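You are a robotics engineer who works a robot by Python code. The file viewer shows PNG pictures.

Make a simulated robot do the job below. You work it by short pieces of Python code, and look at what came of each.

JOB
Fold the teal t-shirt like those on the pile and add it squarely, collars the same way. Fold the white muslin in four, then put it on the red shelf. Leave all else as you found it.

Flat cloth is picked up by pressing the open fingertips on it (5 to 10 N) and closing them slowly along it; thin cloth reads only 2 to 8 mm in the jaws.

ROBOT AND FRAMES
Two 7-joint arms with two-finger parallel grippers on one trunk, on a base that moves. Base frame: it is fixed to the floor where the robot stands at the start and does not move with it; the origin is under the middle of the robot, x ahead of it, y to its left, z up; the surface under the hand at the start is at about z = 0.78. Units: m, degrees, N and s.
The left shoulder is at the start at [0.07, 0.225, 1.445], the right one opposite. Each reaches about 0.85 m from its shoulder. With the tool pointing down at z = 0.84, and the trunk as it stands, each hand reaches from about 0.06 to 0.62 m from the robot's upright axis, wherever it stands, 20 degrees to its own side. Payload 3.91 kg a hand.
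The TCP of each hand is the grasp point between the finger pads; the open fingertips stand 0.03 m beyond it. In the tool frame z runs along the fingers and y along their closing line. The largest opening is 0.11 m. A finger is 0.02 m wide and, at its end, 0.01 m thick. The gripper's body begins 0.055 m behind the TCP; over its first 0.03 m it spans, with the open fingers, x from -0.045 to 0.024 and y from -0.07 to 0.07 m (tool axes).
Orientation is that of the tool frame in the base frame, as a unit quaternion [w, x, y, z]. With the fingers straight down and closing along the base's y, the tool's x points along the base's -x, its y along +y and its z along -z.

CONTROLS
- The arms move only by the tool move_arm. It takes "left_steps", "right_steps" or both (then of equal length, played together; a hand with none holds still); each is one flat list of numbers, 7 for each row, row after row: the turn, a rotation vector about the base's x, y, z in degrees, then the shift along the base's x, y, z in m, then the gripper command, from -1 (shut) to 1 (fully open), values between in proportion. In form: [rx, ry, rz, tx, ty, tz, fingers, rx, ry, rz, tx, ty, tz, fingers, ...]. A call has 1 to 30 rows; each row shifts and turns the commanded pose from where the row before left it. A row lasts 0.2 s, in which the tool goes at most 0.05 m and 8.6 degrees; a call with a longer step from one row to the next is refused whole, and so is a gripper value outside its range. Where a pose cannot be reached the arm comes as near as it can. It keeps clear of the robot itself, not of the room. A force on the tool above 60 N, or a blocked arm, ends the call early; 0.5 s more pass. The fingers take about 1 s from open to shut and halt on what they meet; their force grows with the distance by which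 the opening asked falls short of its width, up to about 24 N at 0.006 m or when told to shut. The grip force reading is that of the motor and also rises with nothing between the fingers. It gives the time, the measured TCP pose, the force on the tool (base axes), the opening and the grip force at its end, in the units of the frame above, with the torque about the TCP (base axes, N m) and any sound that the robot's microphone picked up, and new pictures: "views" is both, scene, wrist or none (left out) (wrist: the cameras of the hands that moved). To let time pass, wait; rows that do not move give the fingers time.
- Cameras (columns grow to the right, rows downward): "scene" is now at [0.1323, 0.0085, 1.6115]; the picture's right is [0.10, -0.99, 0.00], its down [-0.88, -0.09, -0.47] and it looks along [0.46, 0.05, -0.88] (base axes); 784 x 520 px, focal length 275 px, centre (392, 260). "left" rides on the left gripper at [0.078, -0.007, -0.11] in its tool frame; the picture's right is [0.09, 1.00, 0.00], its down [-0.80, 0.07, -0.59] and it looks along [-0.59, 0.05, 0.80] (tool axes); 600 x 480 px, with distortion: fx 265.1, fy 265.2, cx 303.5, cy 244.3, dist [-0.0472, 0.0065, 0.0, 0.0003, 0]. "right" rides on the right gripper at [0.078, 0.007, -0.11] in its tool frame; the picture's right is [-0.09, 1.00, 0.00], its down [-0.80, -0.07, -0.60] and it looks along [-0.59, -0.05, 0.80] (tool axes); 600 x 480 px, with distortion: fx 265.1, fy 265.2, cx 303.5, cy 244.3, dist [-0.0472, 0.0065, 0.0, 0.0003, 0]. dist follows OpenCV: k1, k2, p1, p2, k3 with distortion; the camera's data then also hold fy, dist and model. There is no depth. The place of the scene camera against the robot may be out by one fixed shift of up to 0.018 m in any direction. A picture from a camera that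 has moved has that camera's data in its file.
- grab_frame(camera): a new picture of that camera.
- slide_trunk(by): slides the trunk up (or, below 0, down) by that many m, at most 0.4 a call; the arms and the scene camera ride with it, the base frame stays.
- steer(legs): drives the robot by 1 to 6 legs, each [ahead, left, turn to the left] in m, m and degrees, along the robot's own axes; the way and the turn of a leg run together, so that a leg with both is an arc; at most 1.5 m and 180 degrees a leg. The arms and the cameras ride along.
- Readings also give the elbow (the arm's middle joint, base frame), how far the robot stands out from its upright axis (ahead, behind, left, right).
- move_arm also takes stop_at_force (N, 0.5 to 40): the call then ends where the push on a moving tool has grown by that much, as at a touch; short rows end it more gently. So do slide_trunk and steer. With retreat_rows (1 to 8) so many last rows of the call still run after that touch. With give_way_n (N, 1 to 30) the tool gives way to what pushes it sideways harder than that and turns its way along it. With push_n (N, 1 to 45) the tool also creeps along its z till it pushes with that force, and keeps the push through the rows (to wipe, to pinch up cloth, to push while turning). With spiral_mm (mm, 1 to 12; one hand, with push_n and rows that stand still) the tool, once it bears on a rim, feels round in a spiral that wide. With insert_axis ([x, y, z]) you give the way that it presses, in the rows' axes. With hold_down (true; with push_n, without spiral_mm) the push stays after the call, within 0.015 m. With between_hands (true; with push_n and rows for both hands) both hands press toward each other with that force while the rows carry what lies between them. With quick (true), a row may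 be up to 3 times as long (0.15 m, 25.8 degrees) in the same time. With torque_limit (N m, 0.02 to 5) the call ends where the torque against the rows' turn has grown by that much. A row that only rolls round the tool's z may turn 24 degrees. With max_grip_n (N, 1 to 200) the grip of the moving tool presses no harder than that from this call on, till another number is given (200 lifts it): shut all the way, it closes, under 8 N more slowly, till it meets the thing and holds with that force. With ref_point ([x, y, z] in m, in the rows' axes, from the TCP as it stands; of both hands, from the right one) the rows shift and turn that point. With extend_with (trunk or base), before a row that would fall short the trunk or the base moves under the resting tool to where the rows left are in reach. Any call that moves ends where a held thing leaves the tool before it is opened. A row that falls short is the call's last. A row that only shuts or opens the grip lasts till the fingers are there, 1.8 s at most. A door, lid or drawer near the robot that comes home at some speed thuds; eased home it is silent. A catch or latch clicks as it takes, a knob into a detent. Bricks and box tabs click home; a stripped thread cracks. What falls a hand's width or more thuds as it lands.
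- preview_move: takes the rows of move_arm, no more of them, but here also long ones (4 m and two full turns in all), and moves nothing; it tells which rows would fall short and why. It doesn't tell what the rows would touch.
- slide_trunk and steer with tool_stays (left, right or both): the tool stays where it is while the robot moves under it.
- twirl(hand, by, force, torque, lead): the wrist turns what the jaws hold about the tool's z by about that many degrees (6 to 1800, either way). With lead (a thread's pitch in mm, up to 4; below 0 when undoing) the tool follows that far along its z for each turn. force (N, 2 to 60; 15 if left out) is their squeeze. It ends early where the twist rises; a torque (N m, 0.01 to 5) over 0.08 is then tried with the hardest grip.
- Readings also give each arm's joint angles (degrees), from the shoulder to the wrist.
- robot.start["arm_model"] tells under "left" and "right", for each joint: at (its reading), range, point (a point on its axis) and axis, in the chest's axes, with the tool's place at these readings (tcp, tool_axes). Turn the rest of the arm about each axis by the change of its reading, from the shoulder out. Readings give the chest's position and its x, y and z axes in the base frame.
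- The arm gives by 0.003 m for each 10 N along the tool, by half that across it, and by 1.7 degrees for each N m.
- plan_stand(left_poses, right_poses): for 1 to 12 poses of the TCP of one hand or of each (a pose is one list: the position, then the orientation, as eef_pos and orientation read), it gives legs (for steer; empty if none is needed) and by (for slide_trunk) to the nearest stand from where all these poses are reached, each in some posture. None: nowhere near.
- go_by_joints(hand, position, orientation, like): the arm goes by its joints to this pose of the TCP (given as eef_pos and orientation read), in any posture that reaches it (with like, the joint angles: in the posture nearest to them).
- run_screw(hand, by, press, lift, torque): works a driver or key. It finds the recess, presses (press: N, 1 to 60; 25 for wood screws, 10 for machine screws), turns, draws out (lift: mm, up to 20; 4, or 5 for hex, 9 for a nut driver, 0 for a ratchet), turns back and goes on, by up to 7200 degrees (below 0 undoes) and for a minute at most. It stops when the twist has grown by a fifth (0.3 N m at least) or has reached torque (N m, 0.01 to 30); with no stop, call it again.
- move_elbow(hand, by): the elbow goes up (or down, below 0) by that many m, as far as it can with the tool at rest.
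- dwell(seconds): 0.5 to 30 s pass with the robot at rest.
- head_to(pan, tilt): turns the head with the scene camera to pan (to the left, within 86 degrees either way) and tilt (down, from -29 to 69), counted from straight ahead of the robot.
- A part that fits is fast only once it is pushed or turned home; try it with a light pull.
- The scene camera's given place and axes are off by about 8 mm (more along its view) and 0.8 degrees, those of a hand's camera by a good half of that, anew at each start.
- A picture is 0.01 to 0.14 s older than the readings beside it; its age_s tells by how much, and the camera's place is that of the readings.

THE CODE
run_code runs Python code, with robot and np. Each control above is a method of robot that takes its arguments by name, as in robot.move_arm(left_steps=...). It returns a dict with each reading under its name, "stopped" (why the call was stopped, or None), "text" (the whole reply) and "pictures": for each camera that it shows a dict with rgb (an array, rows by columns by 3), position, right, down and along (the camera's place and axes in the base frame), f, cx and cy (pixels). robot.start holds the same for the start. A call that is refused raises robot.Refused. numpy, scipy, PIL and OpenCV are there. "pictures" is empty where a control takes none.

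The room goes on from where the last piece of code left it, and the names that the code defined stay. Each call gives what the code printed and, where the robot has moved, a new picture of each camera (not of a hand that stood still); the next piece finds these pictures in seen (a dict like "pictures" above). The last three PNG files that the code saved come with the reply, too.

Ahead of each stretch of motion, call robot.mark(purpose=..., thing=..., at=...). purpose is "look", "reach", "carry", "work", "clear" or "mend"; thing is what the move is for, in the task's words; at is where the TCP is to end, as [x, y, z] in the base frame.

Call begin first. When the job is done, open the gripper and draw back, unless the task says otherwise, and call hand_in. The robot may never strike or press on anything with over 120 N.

Request:
begin()

```text
The code runs in /workdir/runs/start0.
t: 0.0
left_eef_pos: [0.4555, 0.2336, 0.9502]
left_orientation: [0.0, 0.0, 1.0, 0.0]
left_force: [0.0, 0.0, 0.0]
left_torque: [0.0, 0.0, 0.0]
left_grip_width: 0.11
left_finger_force: 0.1
left_joint angles: [0.3, 0.2, 0.1, 92.4, 4.7, -92.5, -4.8]
left_elbow: [0.092, 0.226, 1.145]
right_eef_pos: [0.466, -0.1106, 1.0031]
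right_orientation: [-0.001, 0.0, 1.0, 0.0]
right_force: [0.0, 0.0, 0.0]
right_torque: [0.0, 0.0, 0.0]
right_grip_width: 0.11
right_finger_force: 0.1
right_joint angles: [5.5, -3.9, -11.4, 94.1, -15.3, -100.6, 26.8]
right_elbow: [0.118, -0.2, 1.149]
trunk travel left (down, up): [-0.94, 0.0]
robot x, y, heading: [0.0014, 0.0014, 0.3]
stands out: [0.52, 0.26, 0.3, 0.28]
chest position: [0.0045, 0.0006, 1.4448]
chest axes: [[1.0, 0.0, -0.0031], [0.0, 1.0, -0.0004], [0.0031, 0.0004, 1.0]]
head pan, tilt: [5.8, 62.0]
at 0 s; pictures: scene, right, left
```

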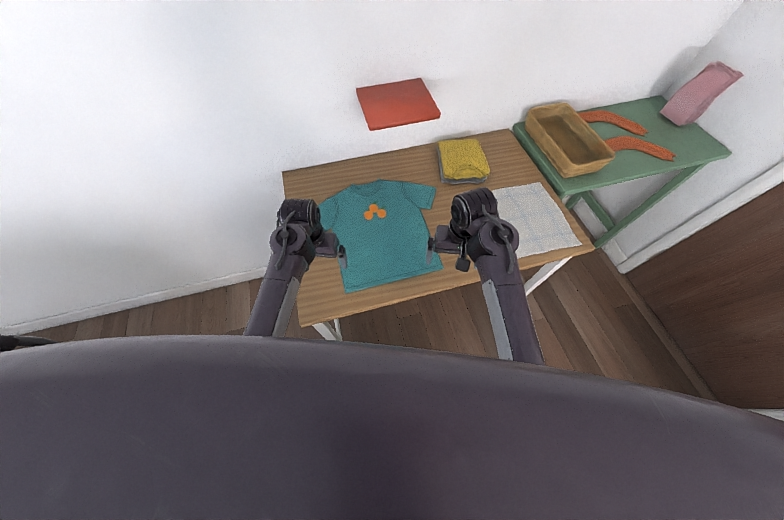

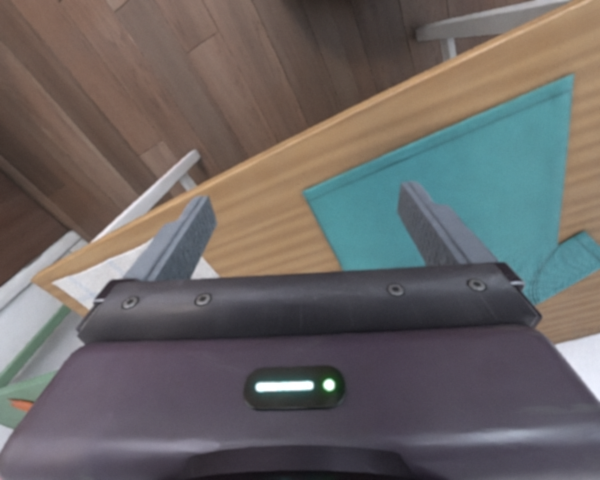

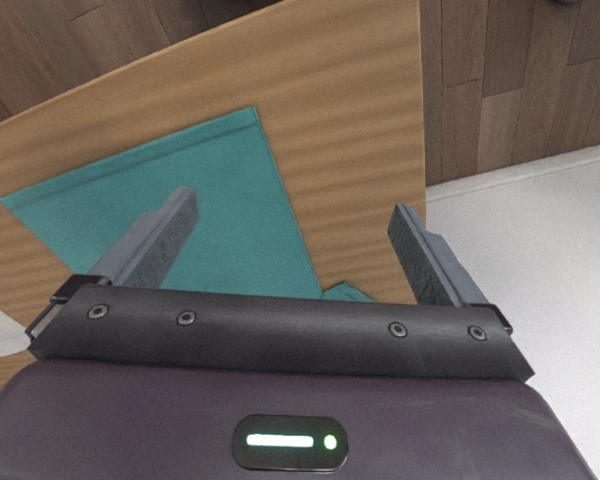

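```python
import cv2, json
from PIL import Image
st=robot.start
print(st.keys())
for k,v in st['pictures'].items():
    print(k,{a:b for a,b in v.items() if a!='rgb'})
P=st['pictures']['scene']
im=Image.fromarray(P['rgb'])
im.crop((260,50,620,350)).resize((1440,1200),Image.LANCZOS).save('a.png')
im.crop((420,120,510,200)).resize((1080,960),Image.BICUBIC).save('b.png')
print(st['arm_model'])
```

```text
dict_keys(['stopped', 'text', 't', 'left_eef_pos', 'left_orientation', 'left_force', 'left_torque', 'left_grip_width', 'left_finger_force', 'left_joint angles', 'left_elbow', 'right_eef_pos', 'right_orientation', 'right_force', 'right_torque', 'right_grip_width', 'right_finger_force', 'right_joint angles', 'right_elbow', 'trunk travel left (down, up)', 'robot x, y, heading', 'stands out', 'chest position', 'chest axes', 'head pan, tilt', 'pictures', 'arm_model'])
scene {'position': array([0.1323, 0.0085, 1.6115]), 'right': array([ 1.016e-01, -9.948e-01,  1.000e-04]), 'down': array([-0.8799, -0.0899, -0.4665]), 'along': array([ 0.4641,  0.0474, -0.8845]), 'f': 274.6, 'cx': 392.0, 'cy': 260.0, 'age_s': 0.039}
right {'position': array([ 0.3881, -0.1032,  1.1145]), 'right': array([0.0889, 0.9961, 0.    ]), 'down': array([ 0.8008, -0.0714,  0.5946]), 'along': array([ 0.5923, -0.0528, -0.8041]), 'f': 265.1, 'cx': 303.5, 'cy': 244.3, 'fy': 265.2, 'dist': array([-0.0472,  0.0065,  0.    ,  0.0003,  0.    ]), 'model': 'radial', 'age_s': 0.032}
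left {'position': array([0.3765, 0.2271, 1.0599]), 'right': array([-8.710e-02,  9.962e-01,  7.000e-04]), 'down': array([0.8   , 0.0695, 0.596 ]), 'along': array([ 0.5937,  0.0524, -0.8031]), 'f': 265.1, 'cx': 303.5, 'cy': 244.3, 'fy': 265.2, 'dist': array([-0.0472,  0.0065,  0.    ,  0.0003,  0.    ]), 'model': 'radial', 'age_s': 0.046}
{'left': {'at': [0.3, 0.24, 0.1, 92.35, 4.73, -92.46, -4.84], 'range': [[-66.0, 170.0], [-23.0, 147.0], [-147.0, 147.0], [2.0, 144.0], [-84.0, 84.0], [-115.0, 115.0], [-172.0, 172.0]], 'point': [[0.0655, 0.1544, 0.0005], [0.0655, 0.2244, 0.0005], [0.0663, 0.2248, -0.0895], [0.088, 0.2258, -0.2993], [0.3737, 0.2264, -0.3052], [0.4483, 0.2327, -0.3015], [0.4487, 0.2328, -0.3565]], 'axis': [[0.0, -1.0, -0.0004], [1.0, 0.0, 0.0084], [-0.0084, -0.0046, 1.0], [0.0018, -1.0, -0.0045], [-0.0495, -0.0046, 0.9988], [0.0841, -0.9965, -0.0005], [-0.0068, -0.001, 1.0]], 'slides': [False, False, False, False, False, False, False], 'tcp': [0.4496, 0.2329, -0.4915], 'tool_axes': [[-1.0, 0.0003, -0.0068], [0.0003, 1.0, 0.001], [0.0068, 0.001, -1.0]]}, 'right': {'at': [5.53, -3.94, -11.39, 94.15, -15.28, -100.6, 26.78], 'range': [[-66.0, 170.0], [-23.0, 147.0], [-147.0, 147.0], [2.0, 144.0], [-84.0, 84.0], [-115.0, 115.0], [-172.0, 172.0]], 'point': [[0.0655, -0.1556, 0.0003], [0.0655, -0.2256, 0.0003], [0.0744, -0.2193, -0.089], [0.1148, -0.2009, -0.2953], [0.393, -0.1446, -0.2629], [0.4587, -0.1114, -0.2487], [0.459, -0.1114, -0.3037]], 'axis': [[0.0, -1.0, -0.0004], [-0.995, 0.0, -0.0995], [0.0992, 0.0692, -0.9927], [0.2033, -0.978, -0.0478], [0.1694, 0.0833, -0.982], [0.4502, -0.8929, 0.002], [0.0052, 0.0004, -1.0]], 'slides': [False, False, False, False, False, False, False], 'tcp': [0.4597, -0.1114, -0.4387], 'tool_axes': [[-1.0, 0.0004, -0.0052], [0.0004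, 1.0, 0.0004], [0.0052, 0.0004, -1.0]]}}
at 0 s; pictures: a.png, b.png
```

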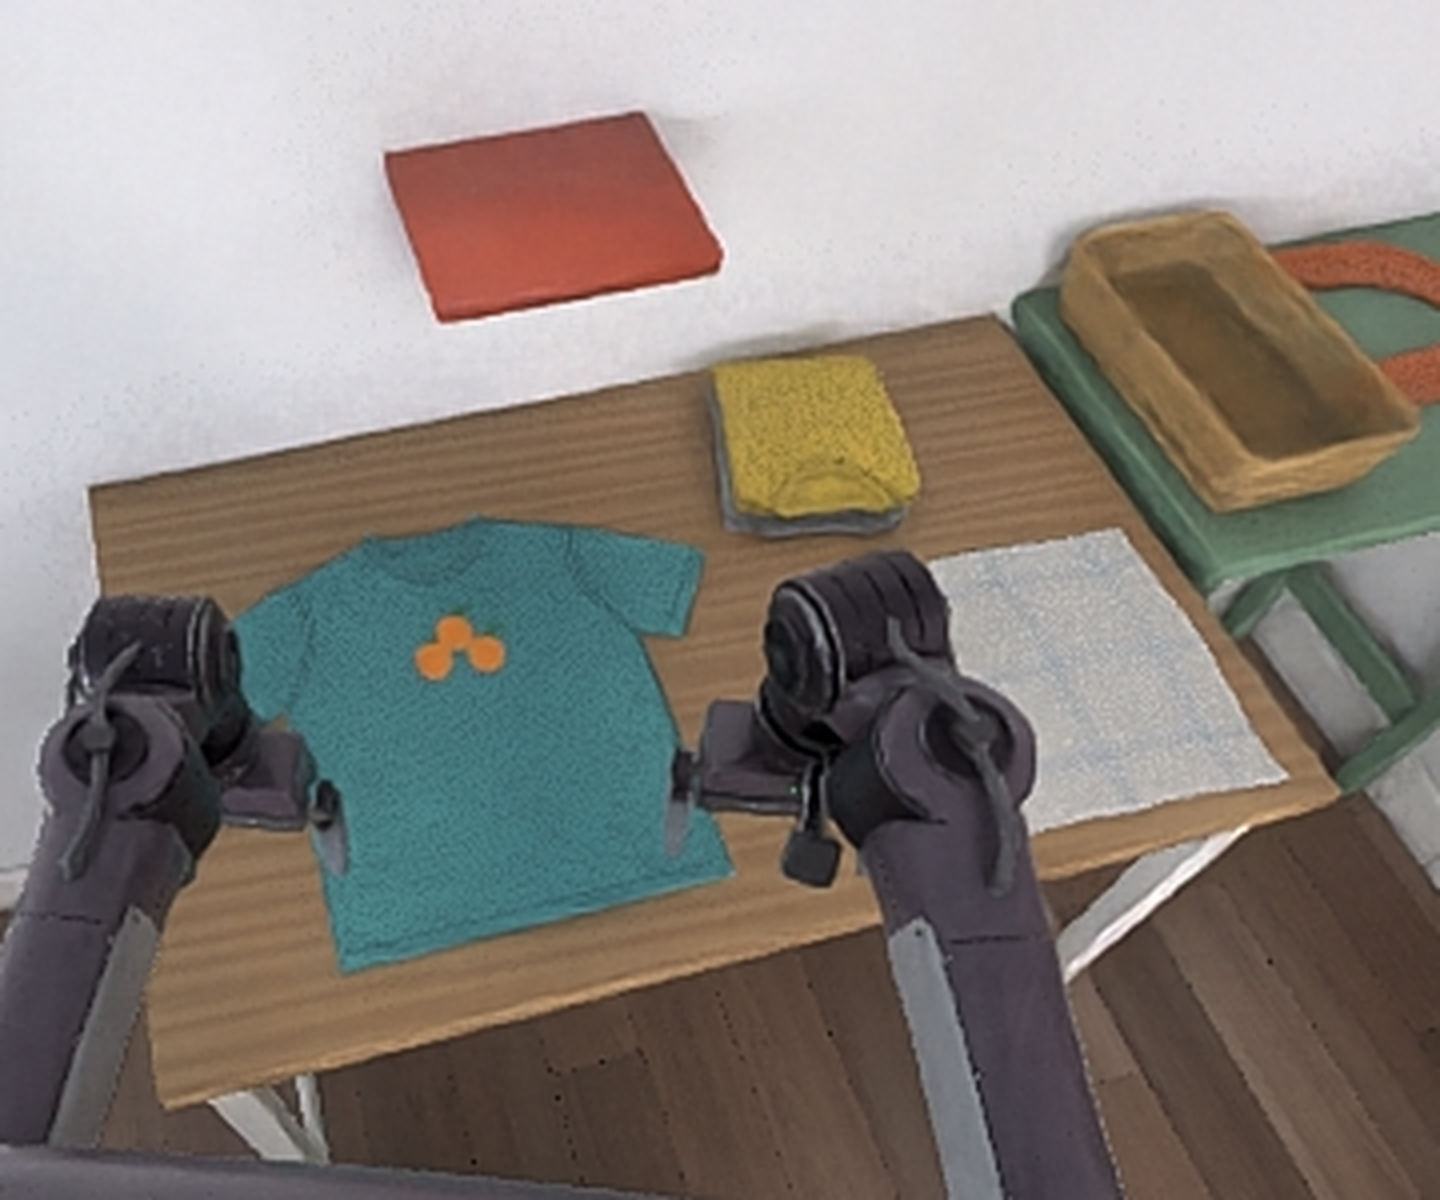

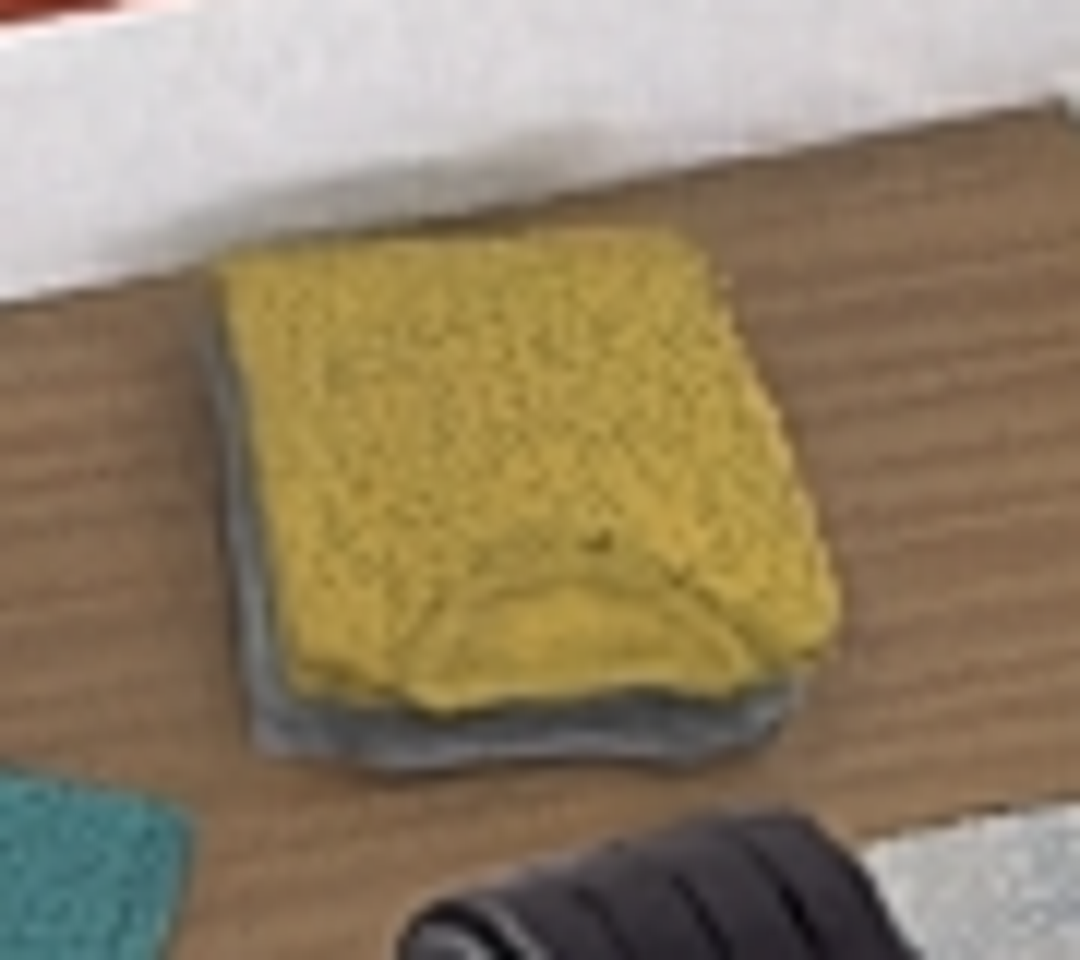

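```python
from scipy.spatial.transform import Rotation as R
def proj(P,X):
    X=np.asarray(X,float); d=X-P['position']
    z=d@P['along']; x=(d@P['right'])/z; y=(d@P['down'])/z
    if 'dist' in P:
        k1,k2,p1,p2,k3=P['dist']; r2=x*x+y*y; s=1+k1*r2+k2*r2*r2
        x,y=x*s+2*p1*x*y+p2*(r2+2*x*x), y*s+p1*(r2+2*y*y)+2*p2*x*y
    u=P['cx']+P['f']*x; v=P['cy']+P.get('fy',P['f'])*y
    return np.stack([np.where(z>0.01,u,-1e3),np.where(z>0.01,v,-1e3)],-1)
def ray(P,u,v):
    x=(u-P['cx'])/P['f']; y=(v-P['cy'])/P.get('fy',P['f'])
    if 'dist' in P:
        x,y=cv2.undistortPoints(np.array([[[x,y]]],float),np.eye(3),np.array(P['dist'],float))[0,0]
    d=P['along']+x*P['right']+y*P['down']; return d/np.linalg.norm(d)
def back(P,u,v,z=0.78):
    d=ray(P,u,v); return P['position']+d*(z-P['position'][2])/d[2]
def top(P,x0,x1,y0,y1,z=0.78,s=1000,name='top.png',grid=0.05,rgb=None,pts=()):
    H=int(round((x1-x0)*s)); W=int(round((y1-y0)*s))
    X,Y=np.meshgrid(x1-np.arange(H)/s,y1-np.arange(W)/s,indexing='ij')
    uv=proj(P,np.stack([X,Y,np.full_like(X,z)],-1)).astype(np.float32)
    o=cv2.remap(P['rgb'] if rgb is None else rgb,uv[...,0],uv[...,1],cv2.INTER_CUBIC)
    if grid:
        o2=o.copy()
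        for x in np.arange(np.ceil(x0/grid)*grid,x1,grid):
            r=int(round((x1-x)*s)); cv2.line(o2,(0,r),(W,r),(255,255,255),1); cv2.putText(o,'%.2f'%x,(2,r-2),0,0.45,(255,0,0),1);cv2.putText(o2,'%.2f'%x,(2,r-2),0,0.45,(255,0,0),1)
        for y in np.arange(np.ceil(y0/grid)*grid,y1,grid):
            c=int(round((y1-y)*s)); cv2.line(o2,(c,0),(c,H),(255,255,255),1); cv2.putText(o,'%.2f'%y,(c+2,12),0,0.4,(255,0,0),1); cv2.putText(o2,'%.2f'%y,(c+2,12),0,0.4,(255,0,0),1)
        o=cv2.addWeighted(o,0.75,o2,0.25,0)
    for p in pts: cv2.circle(o,(int((y1-p[1])*s),int((x1-p[0])*s)),4,(255,0,255),-1)
    if name: Image.fromarray(o).save(name)
    return o
def grab(cam='scene',n=1):
    fr=[robot.grab_frame(camera=cam) for i in range(n)]
    fr=[f['pictures'][cam] for f in fr]
    P=dict(fr[-1]); P['rgb']=np.mean([f['rgb'] for f in fr],0).round().astype(np.uint8); return P
S0=grab('scene',6)
top(S0,0.2,1.15,-0.85,0.55,s=1100);
top(st['pictures']['left'],0.2,0.8,-0.3,0.55,s=1100,name='l.png');
top(st['pictures']['right'],0.2,0.8,-0.75,0.45,s=1100,name='r.png');
```

```text
at 0 s; pictures: top.png, l.png, r.png
```

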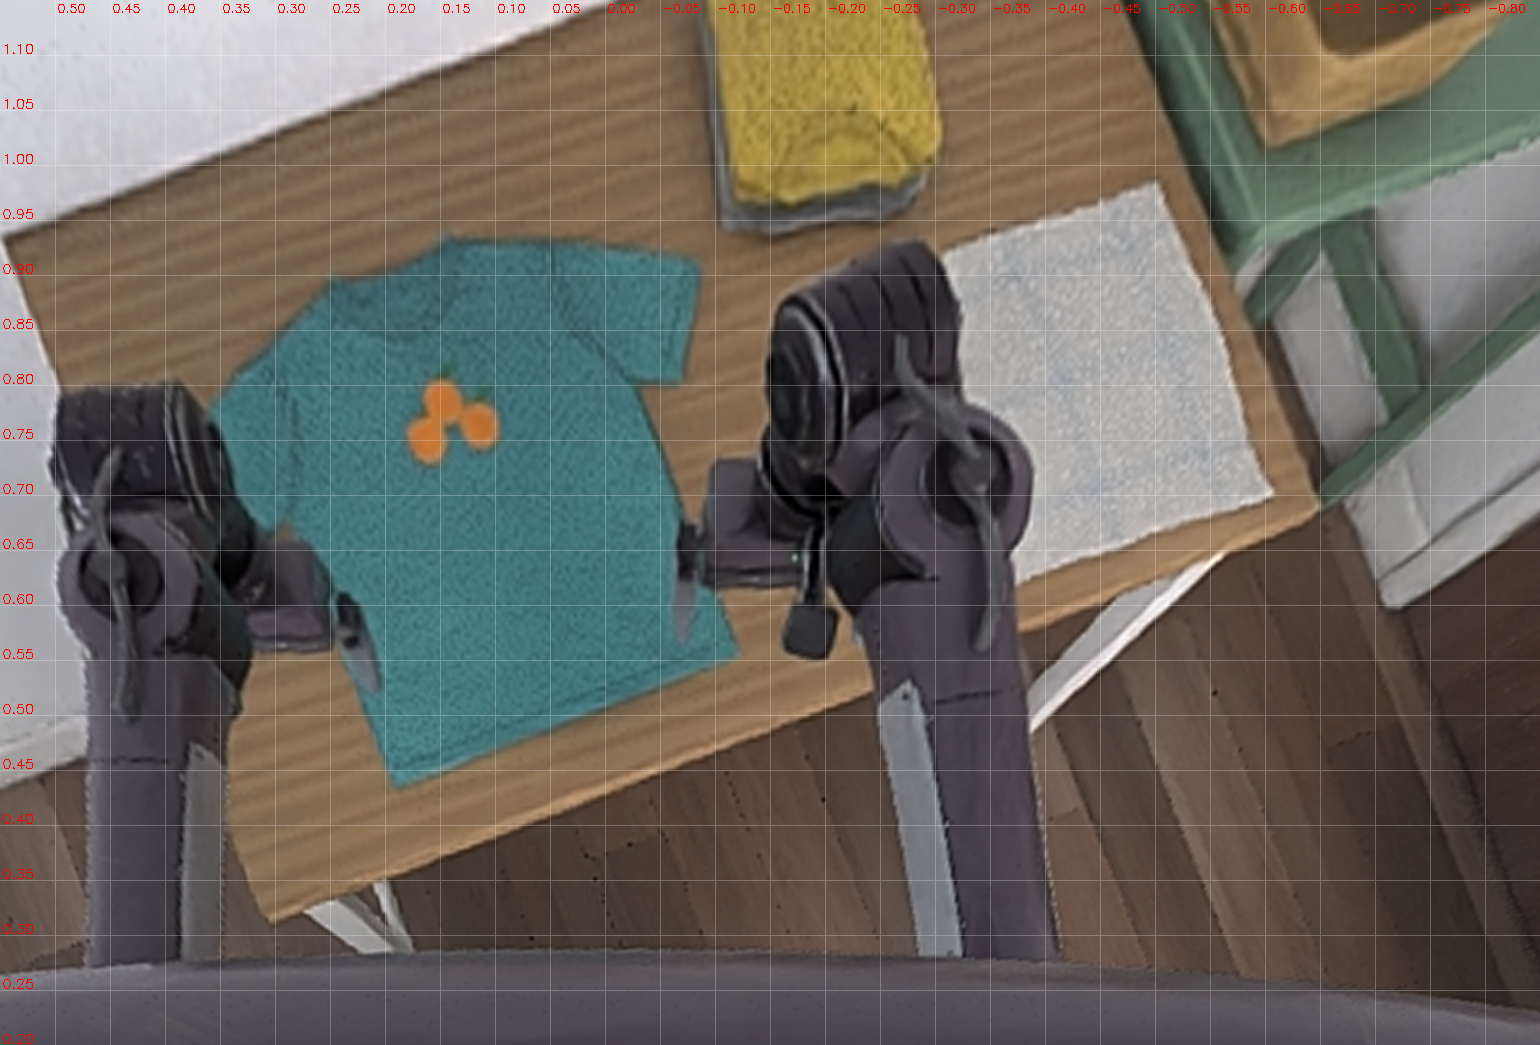

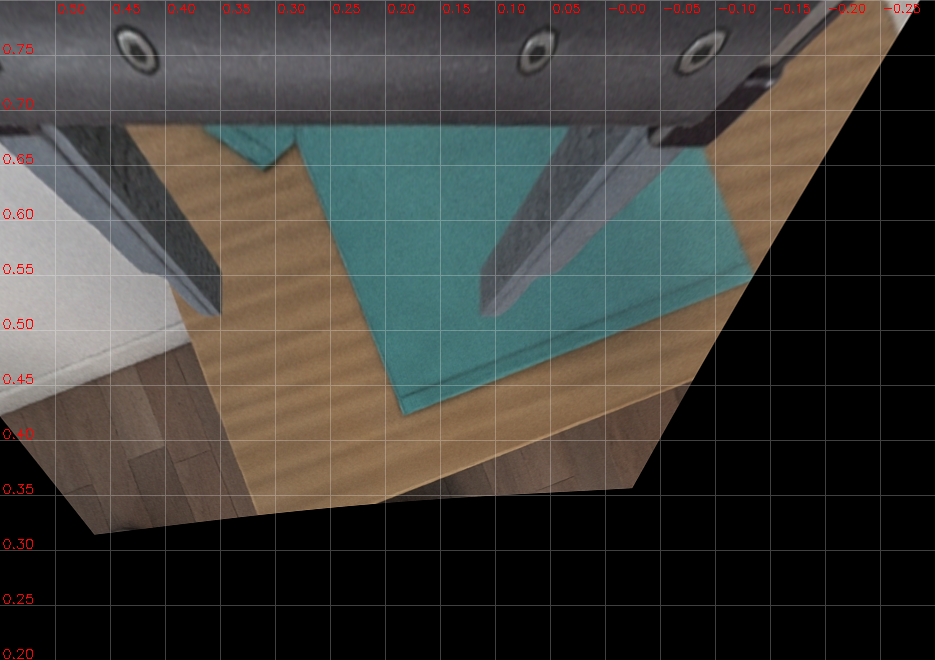

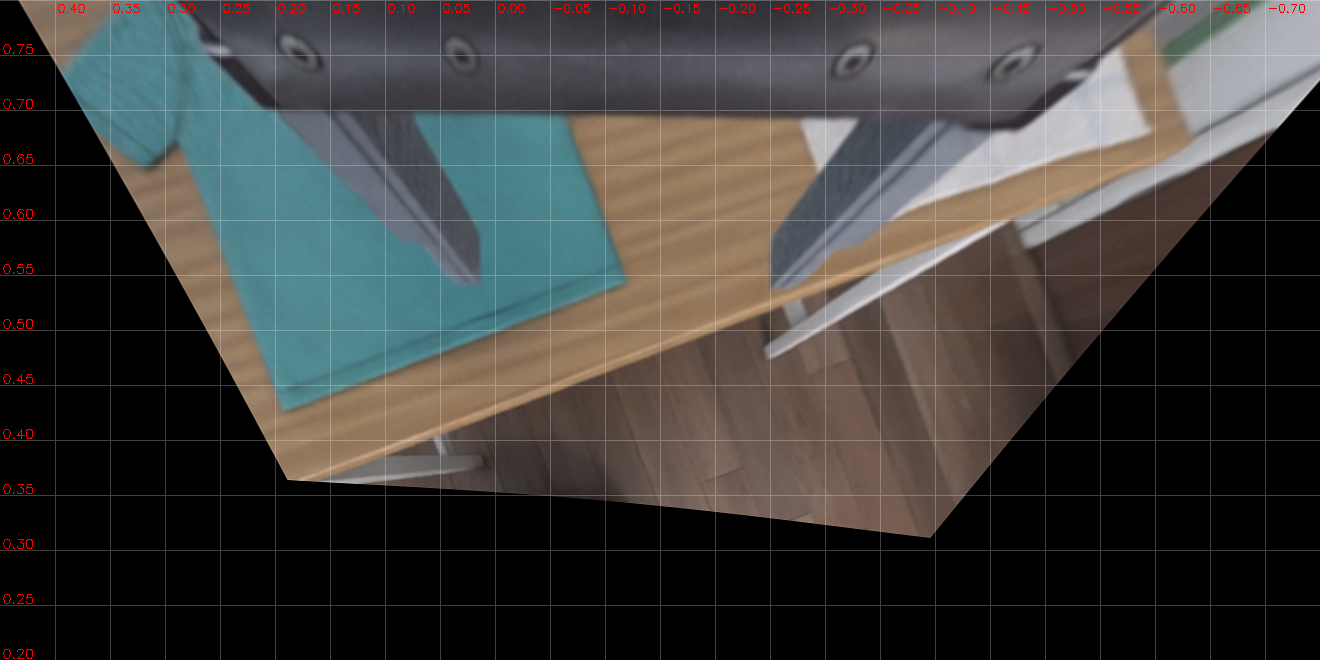

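```python
TH=np.radians(21.2)
U=np.array([np.cos(TH),np.sin(TH),0]); V=np.array([-np.sin(TH),np.cos(TH),0]); Z=np.array([0,0,1.])
def B(u,v,z=0): return u*U+v*V+z*Z
def T(p): p=np.asarray(p,float); return np.array([p@U,p@V,p[2]])
def topT(P,x0,x1,y0,y1,z=0.78,s=1000,name='top.png',grid=0.05,pts=(),gain=1.0):
    Q=dict(P)
    for k in ['position','right','down','along']: Q[k]=T(P[k])
    if gain!=1: Q['rgb']=np.clip(P['rgb']*gain,0,255).astype(np.uint8)
    return top(Q,x0,x1,y0,y1,z,s,name,grid,None,pts)
topT(S0,0.35,1.45,-0.95,0.25,s=1200);
topT(S0,0.72,1.15,-0.8,-0.35,z=0.81,s=2400,name='pile.png');
```

```text
at 0 s; pictures: top.png, pile.png
```

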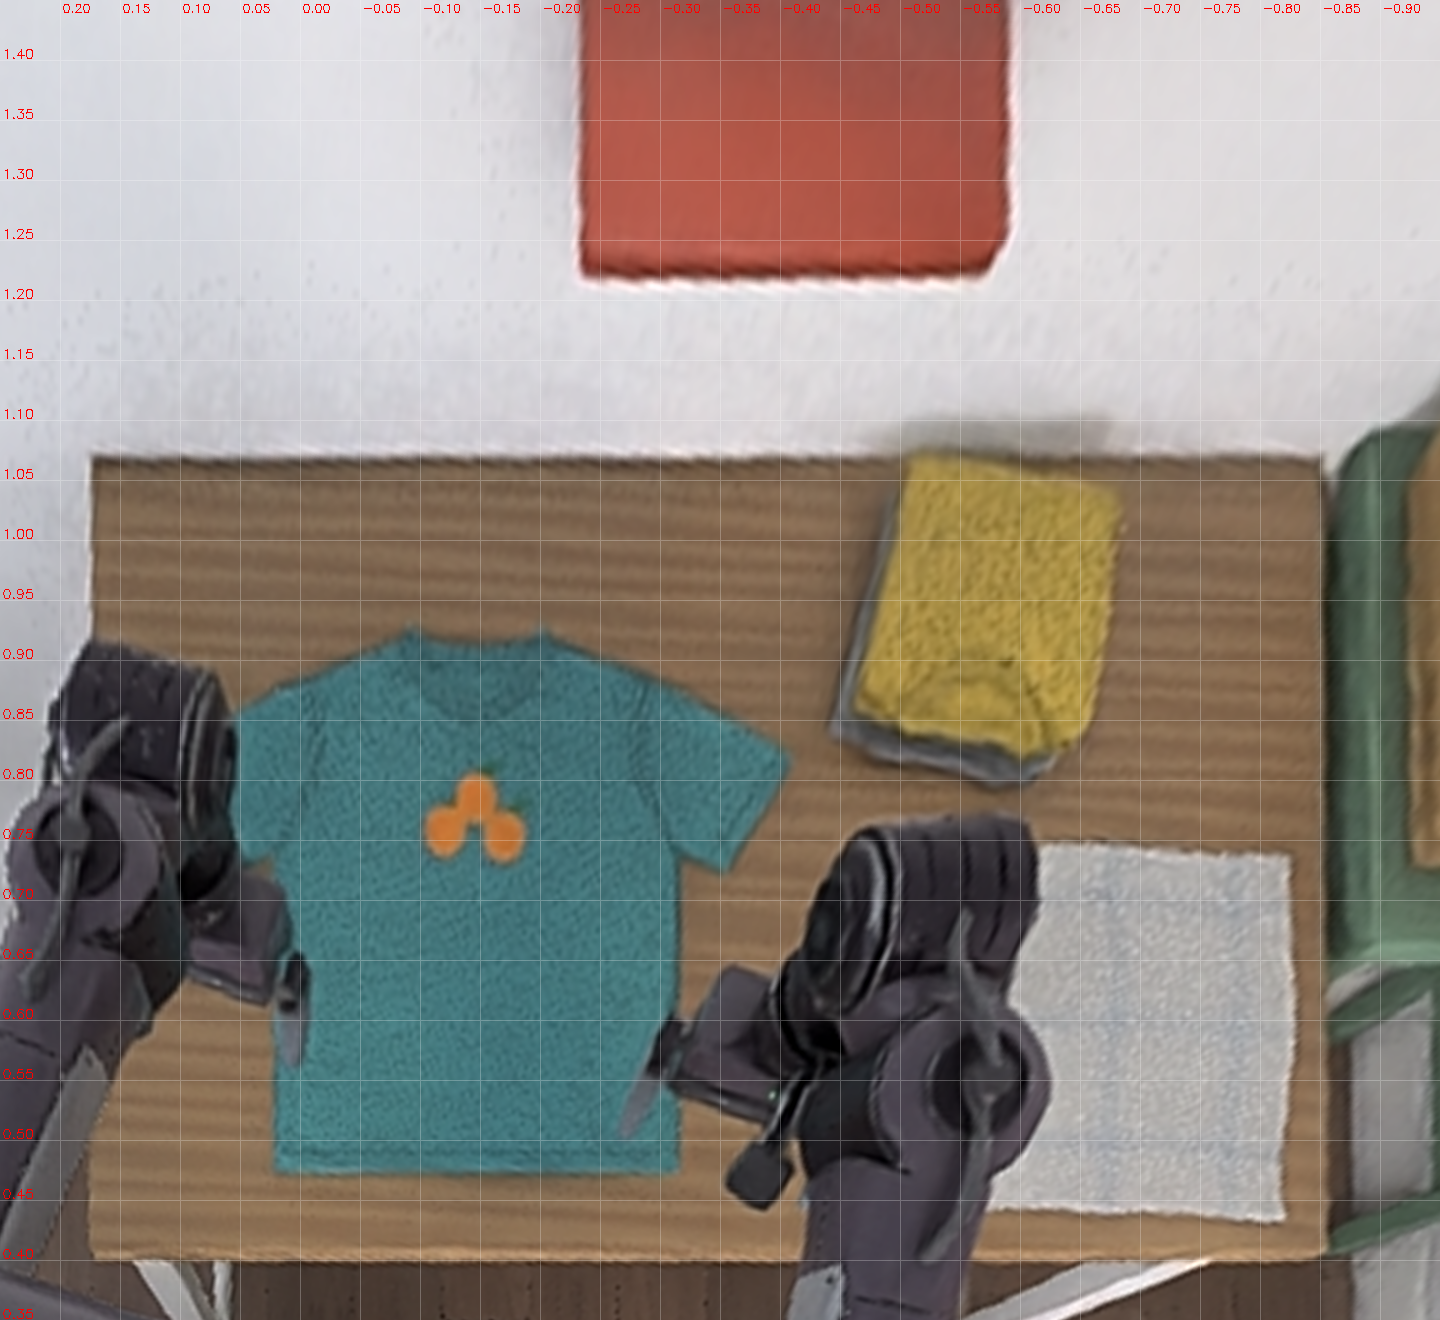

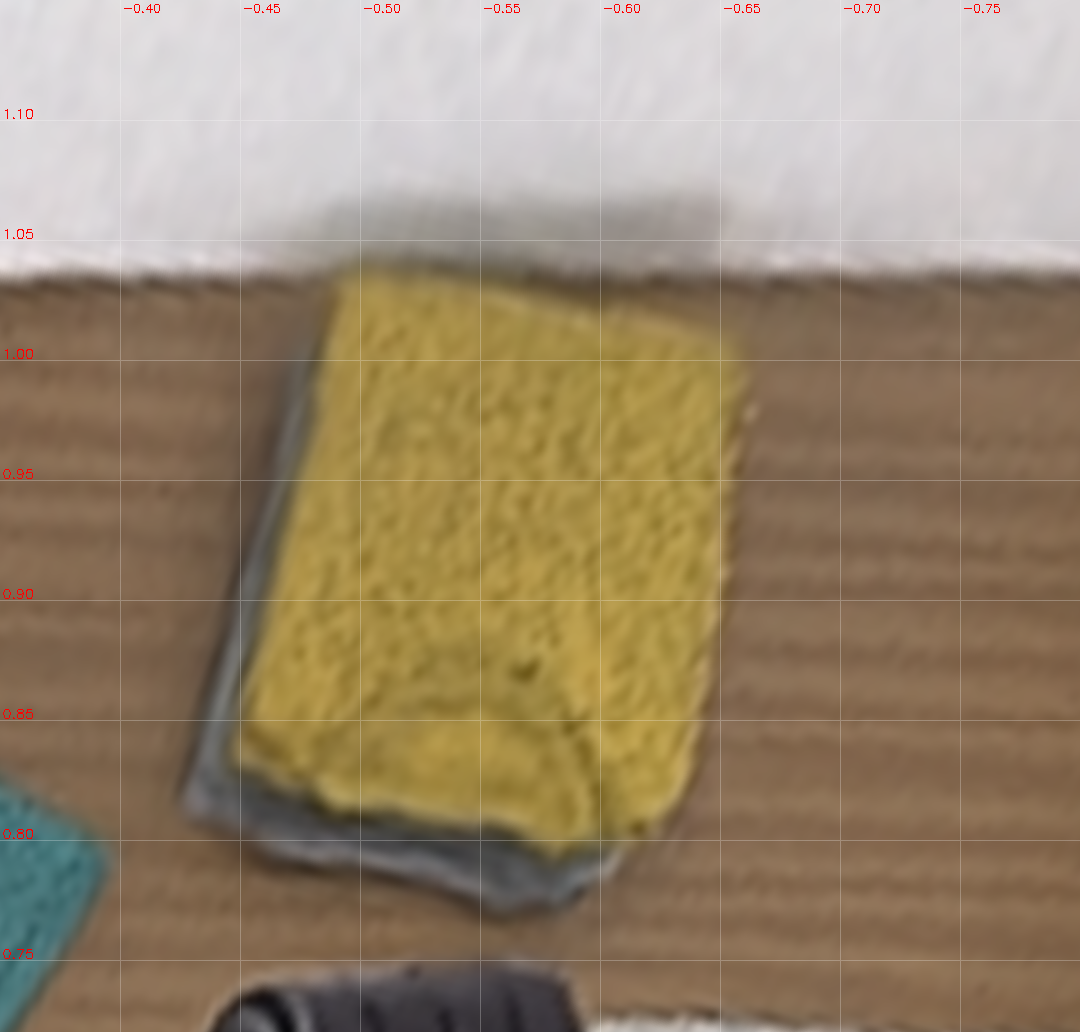

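```python
def onU(P,u,v,uu):
    d=ray(P,u,v); t=(uu-P['position']@U)/(d@U); return T(P['position']+t*d)
for uu in (1.07,1.09):
    a=onU(S0,356.3,88.3,uu); b=onU(S0,421,78,uu); print(uu,a,b)
    z=(a[2]+b[2])/2
    print(T(back(S0,369,127,z)),T(back(S0,440.5,114,z)))
# wall foot on the floor
for p in [(100,314),(200,291),(20,332)]: print('floor',T(back(S0,*p,0.0)))
L0=st['pictures']['left']; R0=st['pictures']['right']
for p in [(430,198),(590,160)]: print('floorL',T(back(L0,*p,0.0)))
def tri(obs):
    A=np.zeros((3,3)); b=np.zeros(3)
    for P,u,v in obs:
        d=ray(P,u,v); M=np.eye(3)-np.outer(d,d); A+=M; b+=M@P['position']
    return np.linalg.solve(A,b)
print('hem L',T(tri([(L0,255,106.5),(R0,574,74),(S0,345.5,293)])),T(tri([(L0,255,106.5),(R0,574,74)])))
print('hem R',T(tri([(L0,0,199),(R0,304,190),(S0,443.8,268.8)])))
def quat(Rm):
    q=R.from_matrix(Rm).as_quat(); return [q[3],q[0],q[1],q[2]]
R_DOWN=np.array([[-1,0,0],[0,1,0],[0,0,-1.]])
def ori(yaw=0,tu=0,tv=0):
    # yaw about z from the table's axes, then lean about table u and v
    return (R.from_rotvec(V*np.radians(tv))*R.from_rotvec(U*np.radians(tu))*R.from_rotvec(Z*(TH+np.radians(yaw)))).as_matrix()@R_DOWN
def pose(u,v,z,**k): return list(B(u,v,z))+quat(ori(**k))
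print(robot.plan_stand(left_poses=[pose(0.88,-0.237,0.81),pose(0.88,-0.04,0.81),pose(0.85,-0.3,1.15)],right_poses=[pose(0.5,-0.237,0.81),pose(0.5,-0.04,0.81),pose(0.5,-0.3,1.15)]))
Image.fromarray(L0['rgb']).resize((1200,960),Image.BICUBIC).save('l.png')
```

```text
1.07 [ 1.07       -0.17422112  1.06177649] [ 1.07       -0.40393482  1.06156618]
[ 0.86538723 -0.17049129  1.06167133] [ 0.86632644 -0.40150415  1.06167133]
1.09 [ 1.09       -0.17706778  1.05012461] [ 1.09       -0.41165048  1.04990985]
[ 0.88105029 -0.1732589   1.05001723] [ 0.8820094  -0.40916829  1.05001723]
floor [1.05721362e+00 1.52441468e+00 2.22044605e-16]
floor [1.05293632 0.9521892  0.        ]
floor [1.06301489 1.95100926 0.        ]
floorL [1.09960866 0.46940509 0.        ]
floorL [1.10142108 1.13830543 0.        ]
hem L [0.46433524 0.01959784 0.79093493] [0.46284348 0.02006605 0.7887183 ]
hem R [ 0.46176465 -0.30626611  0.79186696]
{'stopped': None, 'text': 'legs: None\nby: None', 'legs': None, 'by': None, 'pictures': {}}
at 0 s; pictures: scene, l.png
```

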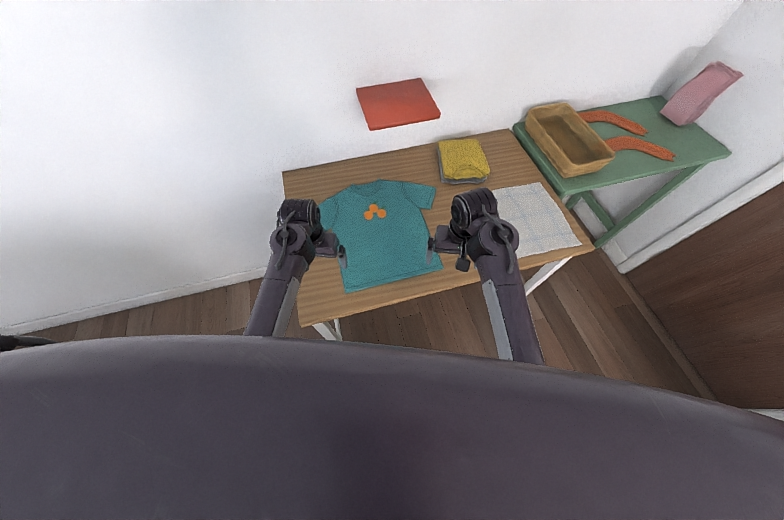

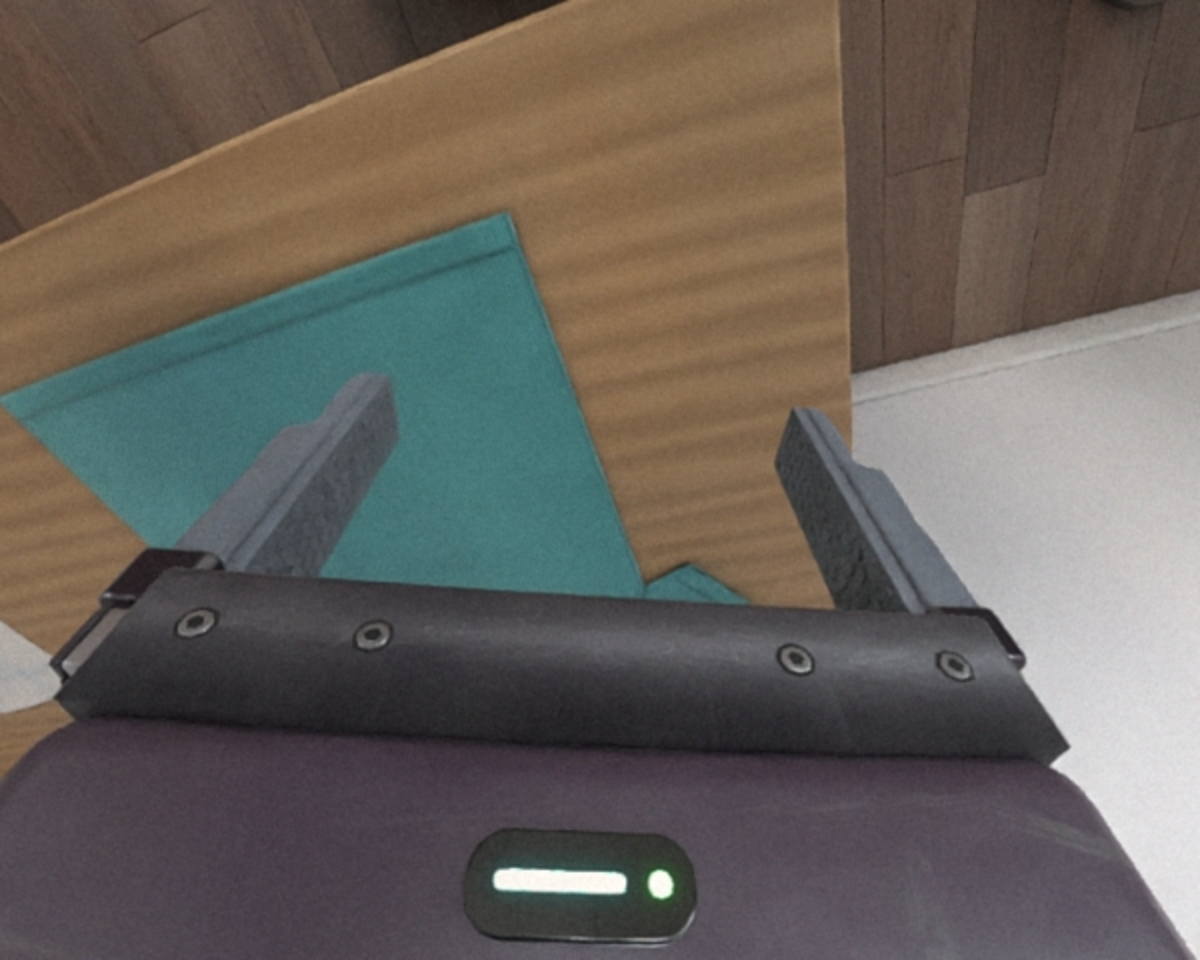

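```python
for z in (0,0.1,0.2,0.3): print(z,back(L0,565,5,z).round(3),back(R0,365,5,z).round(3),back(L0,215,8,z).round(3))
print('R cam leg feet',[T(back(R0,*p,0.02)).round(3) for p in [(417,33),(198,153),(450,60),(190,185)]])
print('scene legs',[T(back(S0,*p,0.02)).round(3) for p in [(525,296),(340,340),(332,340)]])
R1=grab('right',6); L1=grab('left',6)
a=Image.fromarray(np.clip((R1['rgb']/255.)**0.7*255,0,255).astype(np.uint8)).crop((0,0,600,300)).resize((1500,750),Image.BICUBIC); a.save('r.png')
a=Image.fromarray(np.clip((L1['rgb']/255.)**0.7*255,0,255).astype(np.uint8)).crop((0,0,600,300)).resize((1500,750),Image.BICUBIC); a.save('l.png')
Image.fromarray(S0['rgb']).crop((270,220,640,380)).resize((1480,640),Image.BICUBIC).save('a.png')
for p in [pose(0.88,-0.06,0.81,tv=-25),pose(0.88,-0.06,0.81)]:
    r=robot.plan_stand(left_poses=[p],right_poses=[pose(0.5,-0.06,0.81)]); print(r['text'])
```

```text
0 [0.166 1.026 0.   ] [0.275 0.105 0.   ] [ 0.284 -0.053  0.   ]
0.1 [0.186 0.95  0.1  ] [0.285 0.086 0.1  ] [ 0.292 -0.027  0.1  ]
0.2 [0.206 0.875 0.2  ] [0.296 0.067 0.2  ] [ 0.301 -0.     0.2  ]
0.3 [0.226 0.8   0.3  ] [0.306 0.049 0.3  ] [0.31  0.026 0.3  ]
R cam leg feet [array([0.438, 0.126, 0.02 ]), array([ 0.436, -0.778,  0.02 ]), array([0.562, 0.213, 0.02 ]), array([ 0.532, -0.903,  0.02 ])]
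scene legs [array([ 0.479, -0.982,  0.02 ]), array([0.519, 0.159, 0.02 ]), array([0.531, 0.202, 0.02 ])]
legs: [[0.225, 0.0, 0.0]]
by: -0.2
legs: [[0.45, 0.0, 0.0], [0.0, 0.0, 15.0]]
by: -0.1
at 0 s; pictures: scene, r.png, l.png, a.png
```

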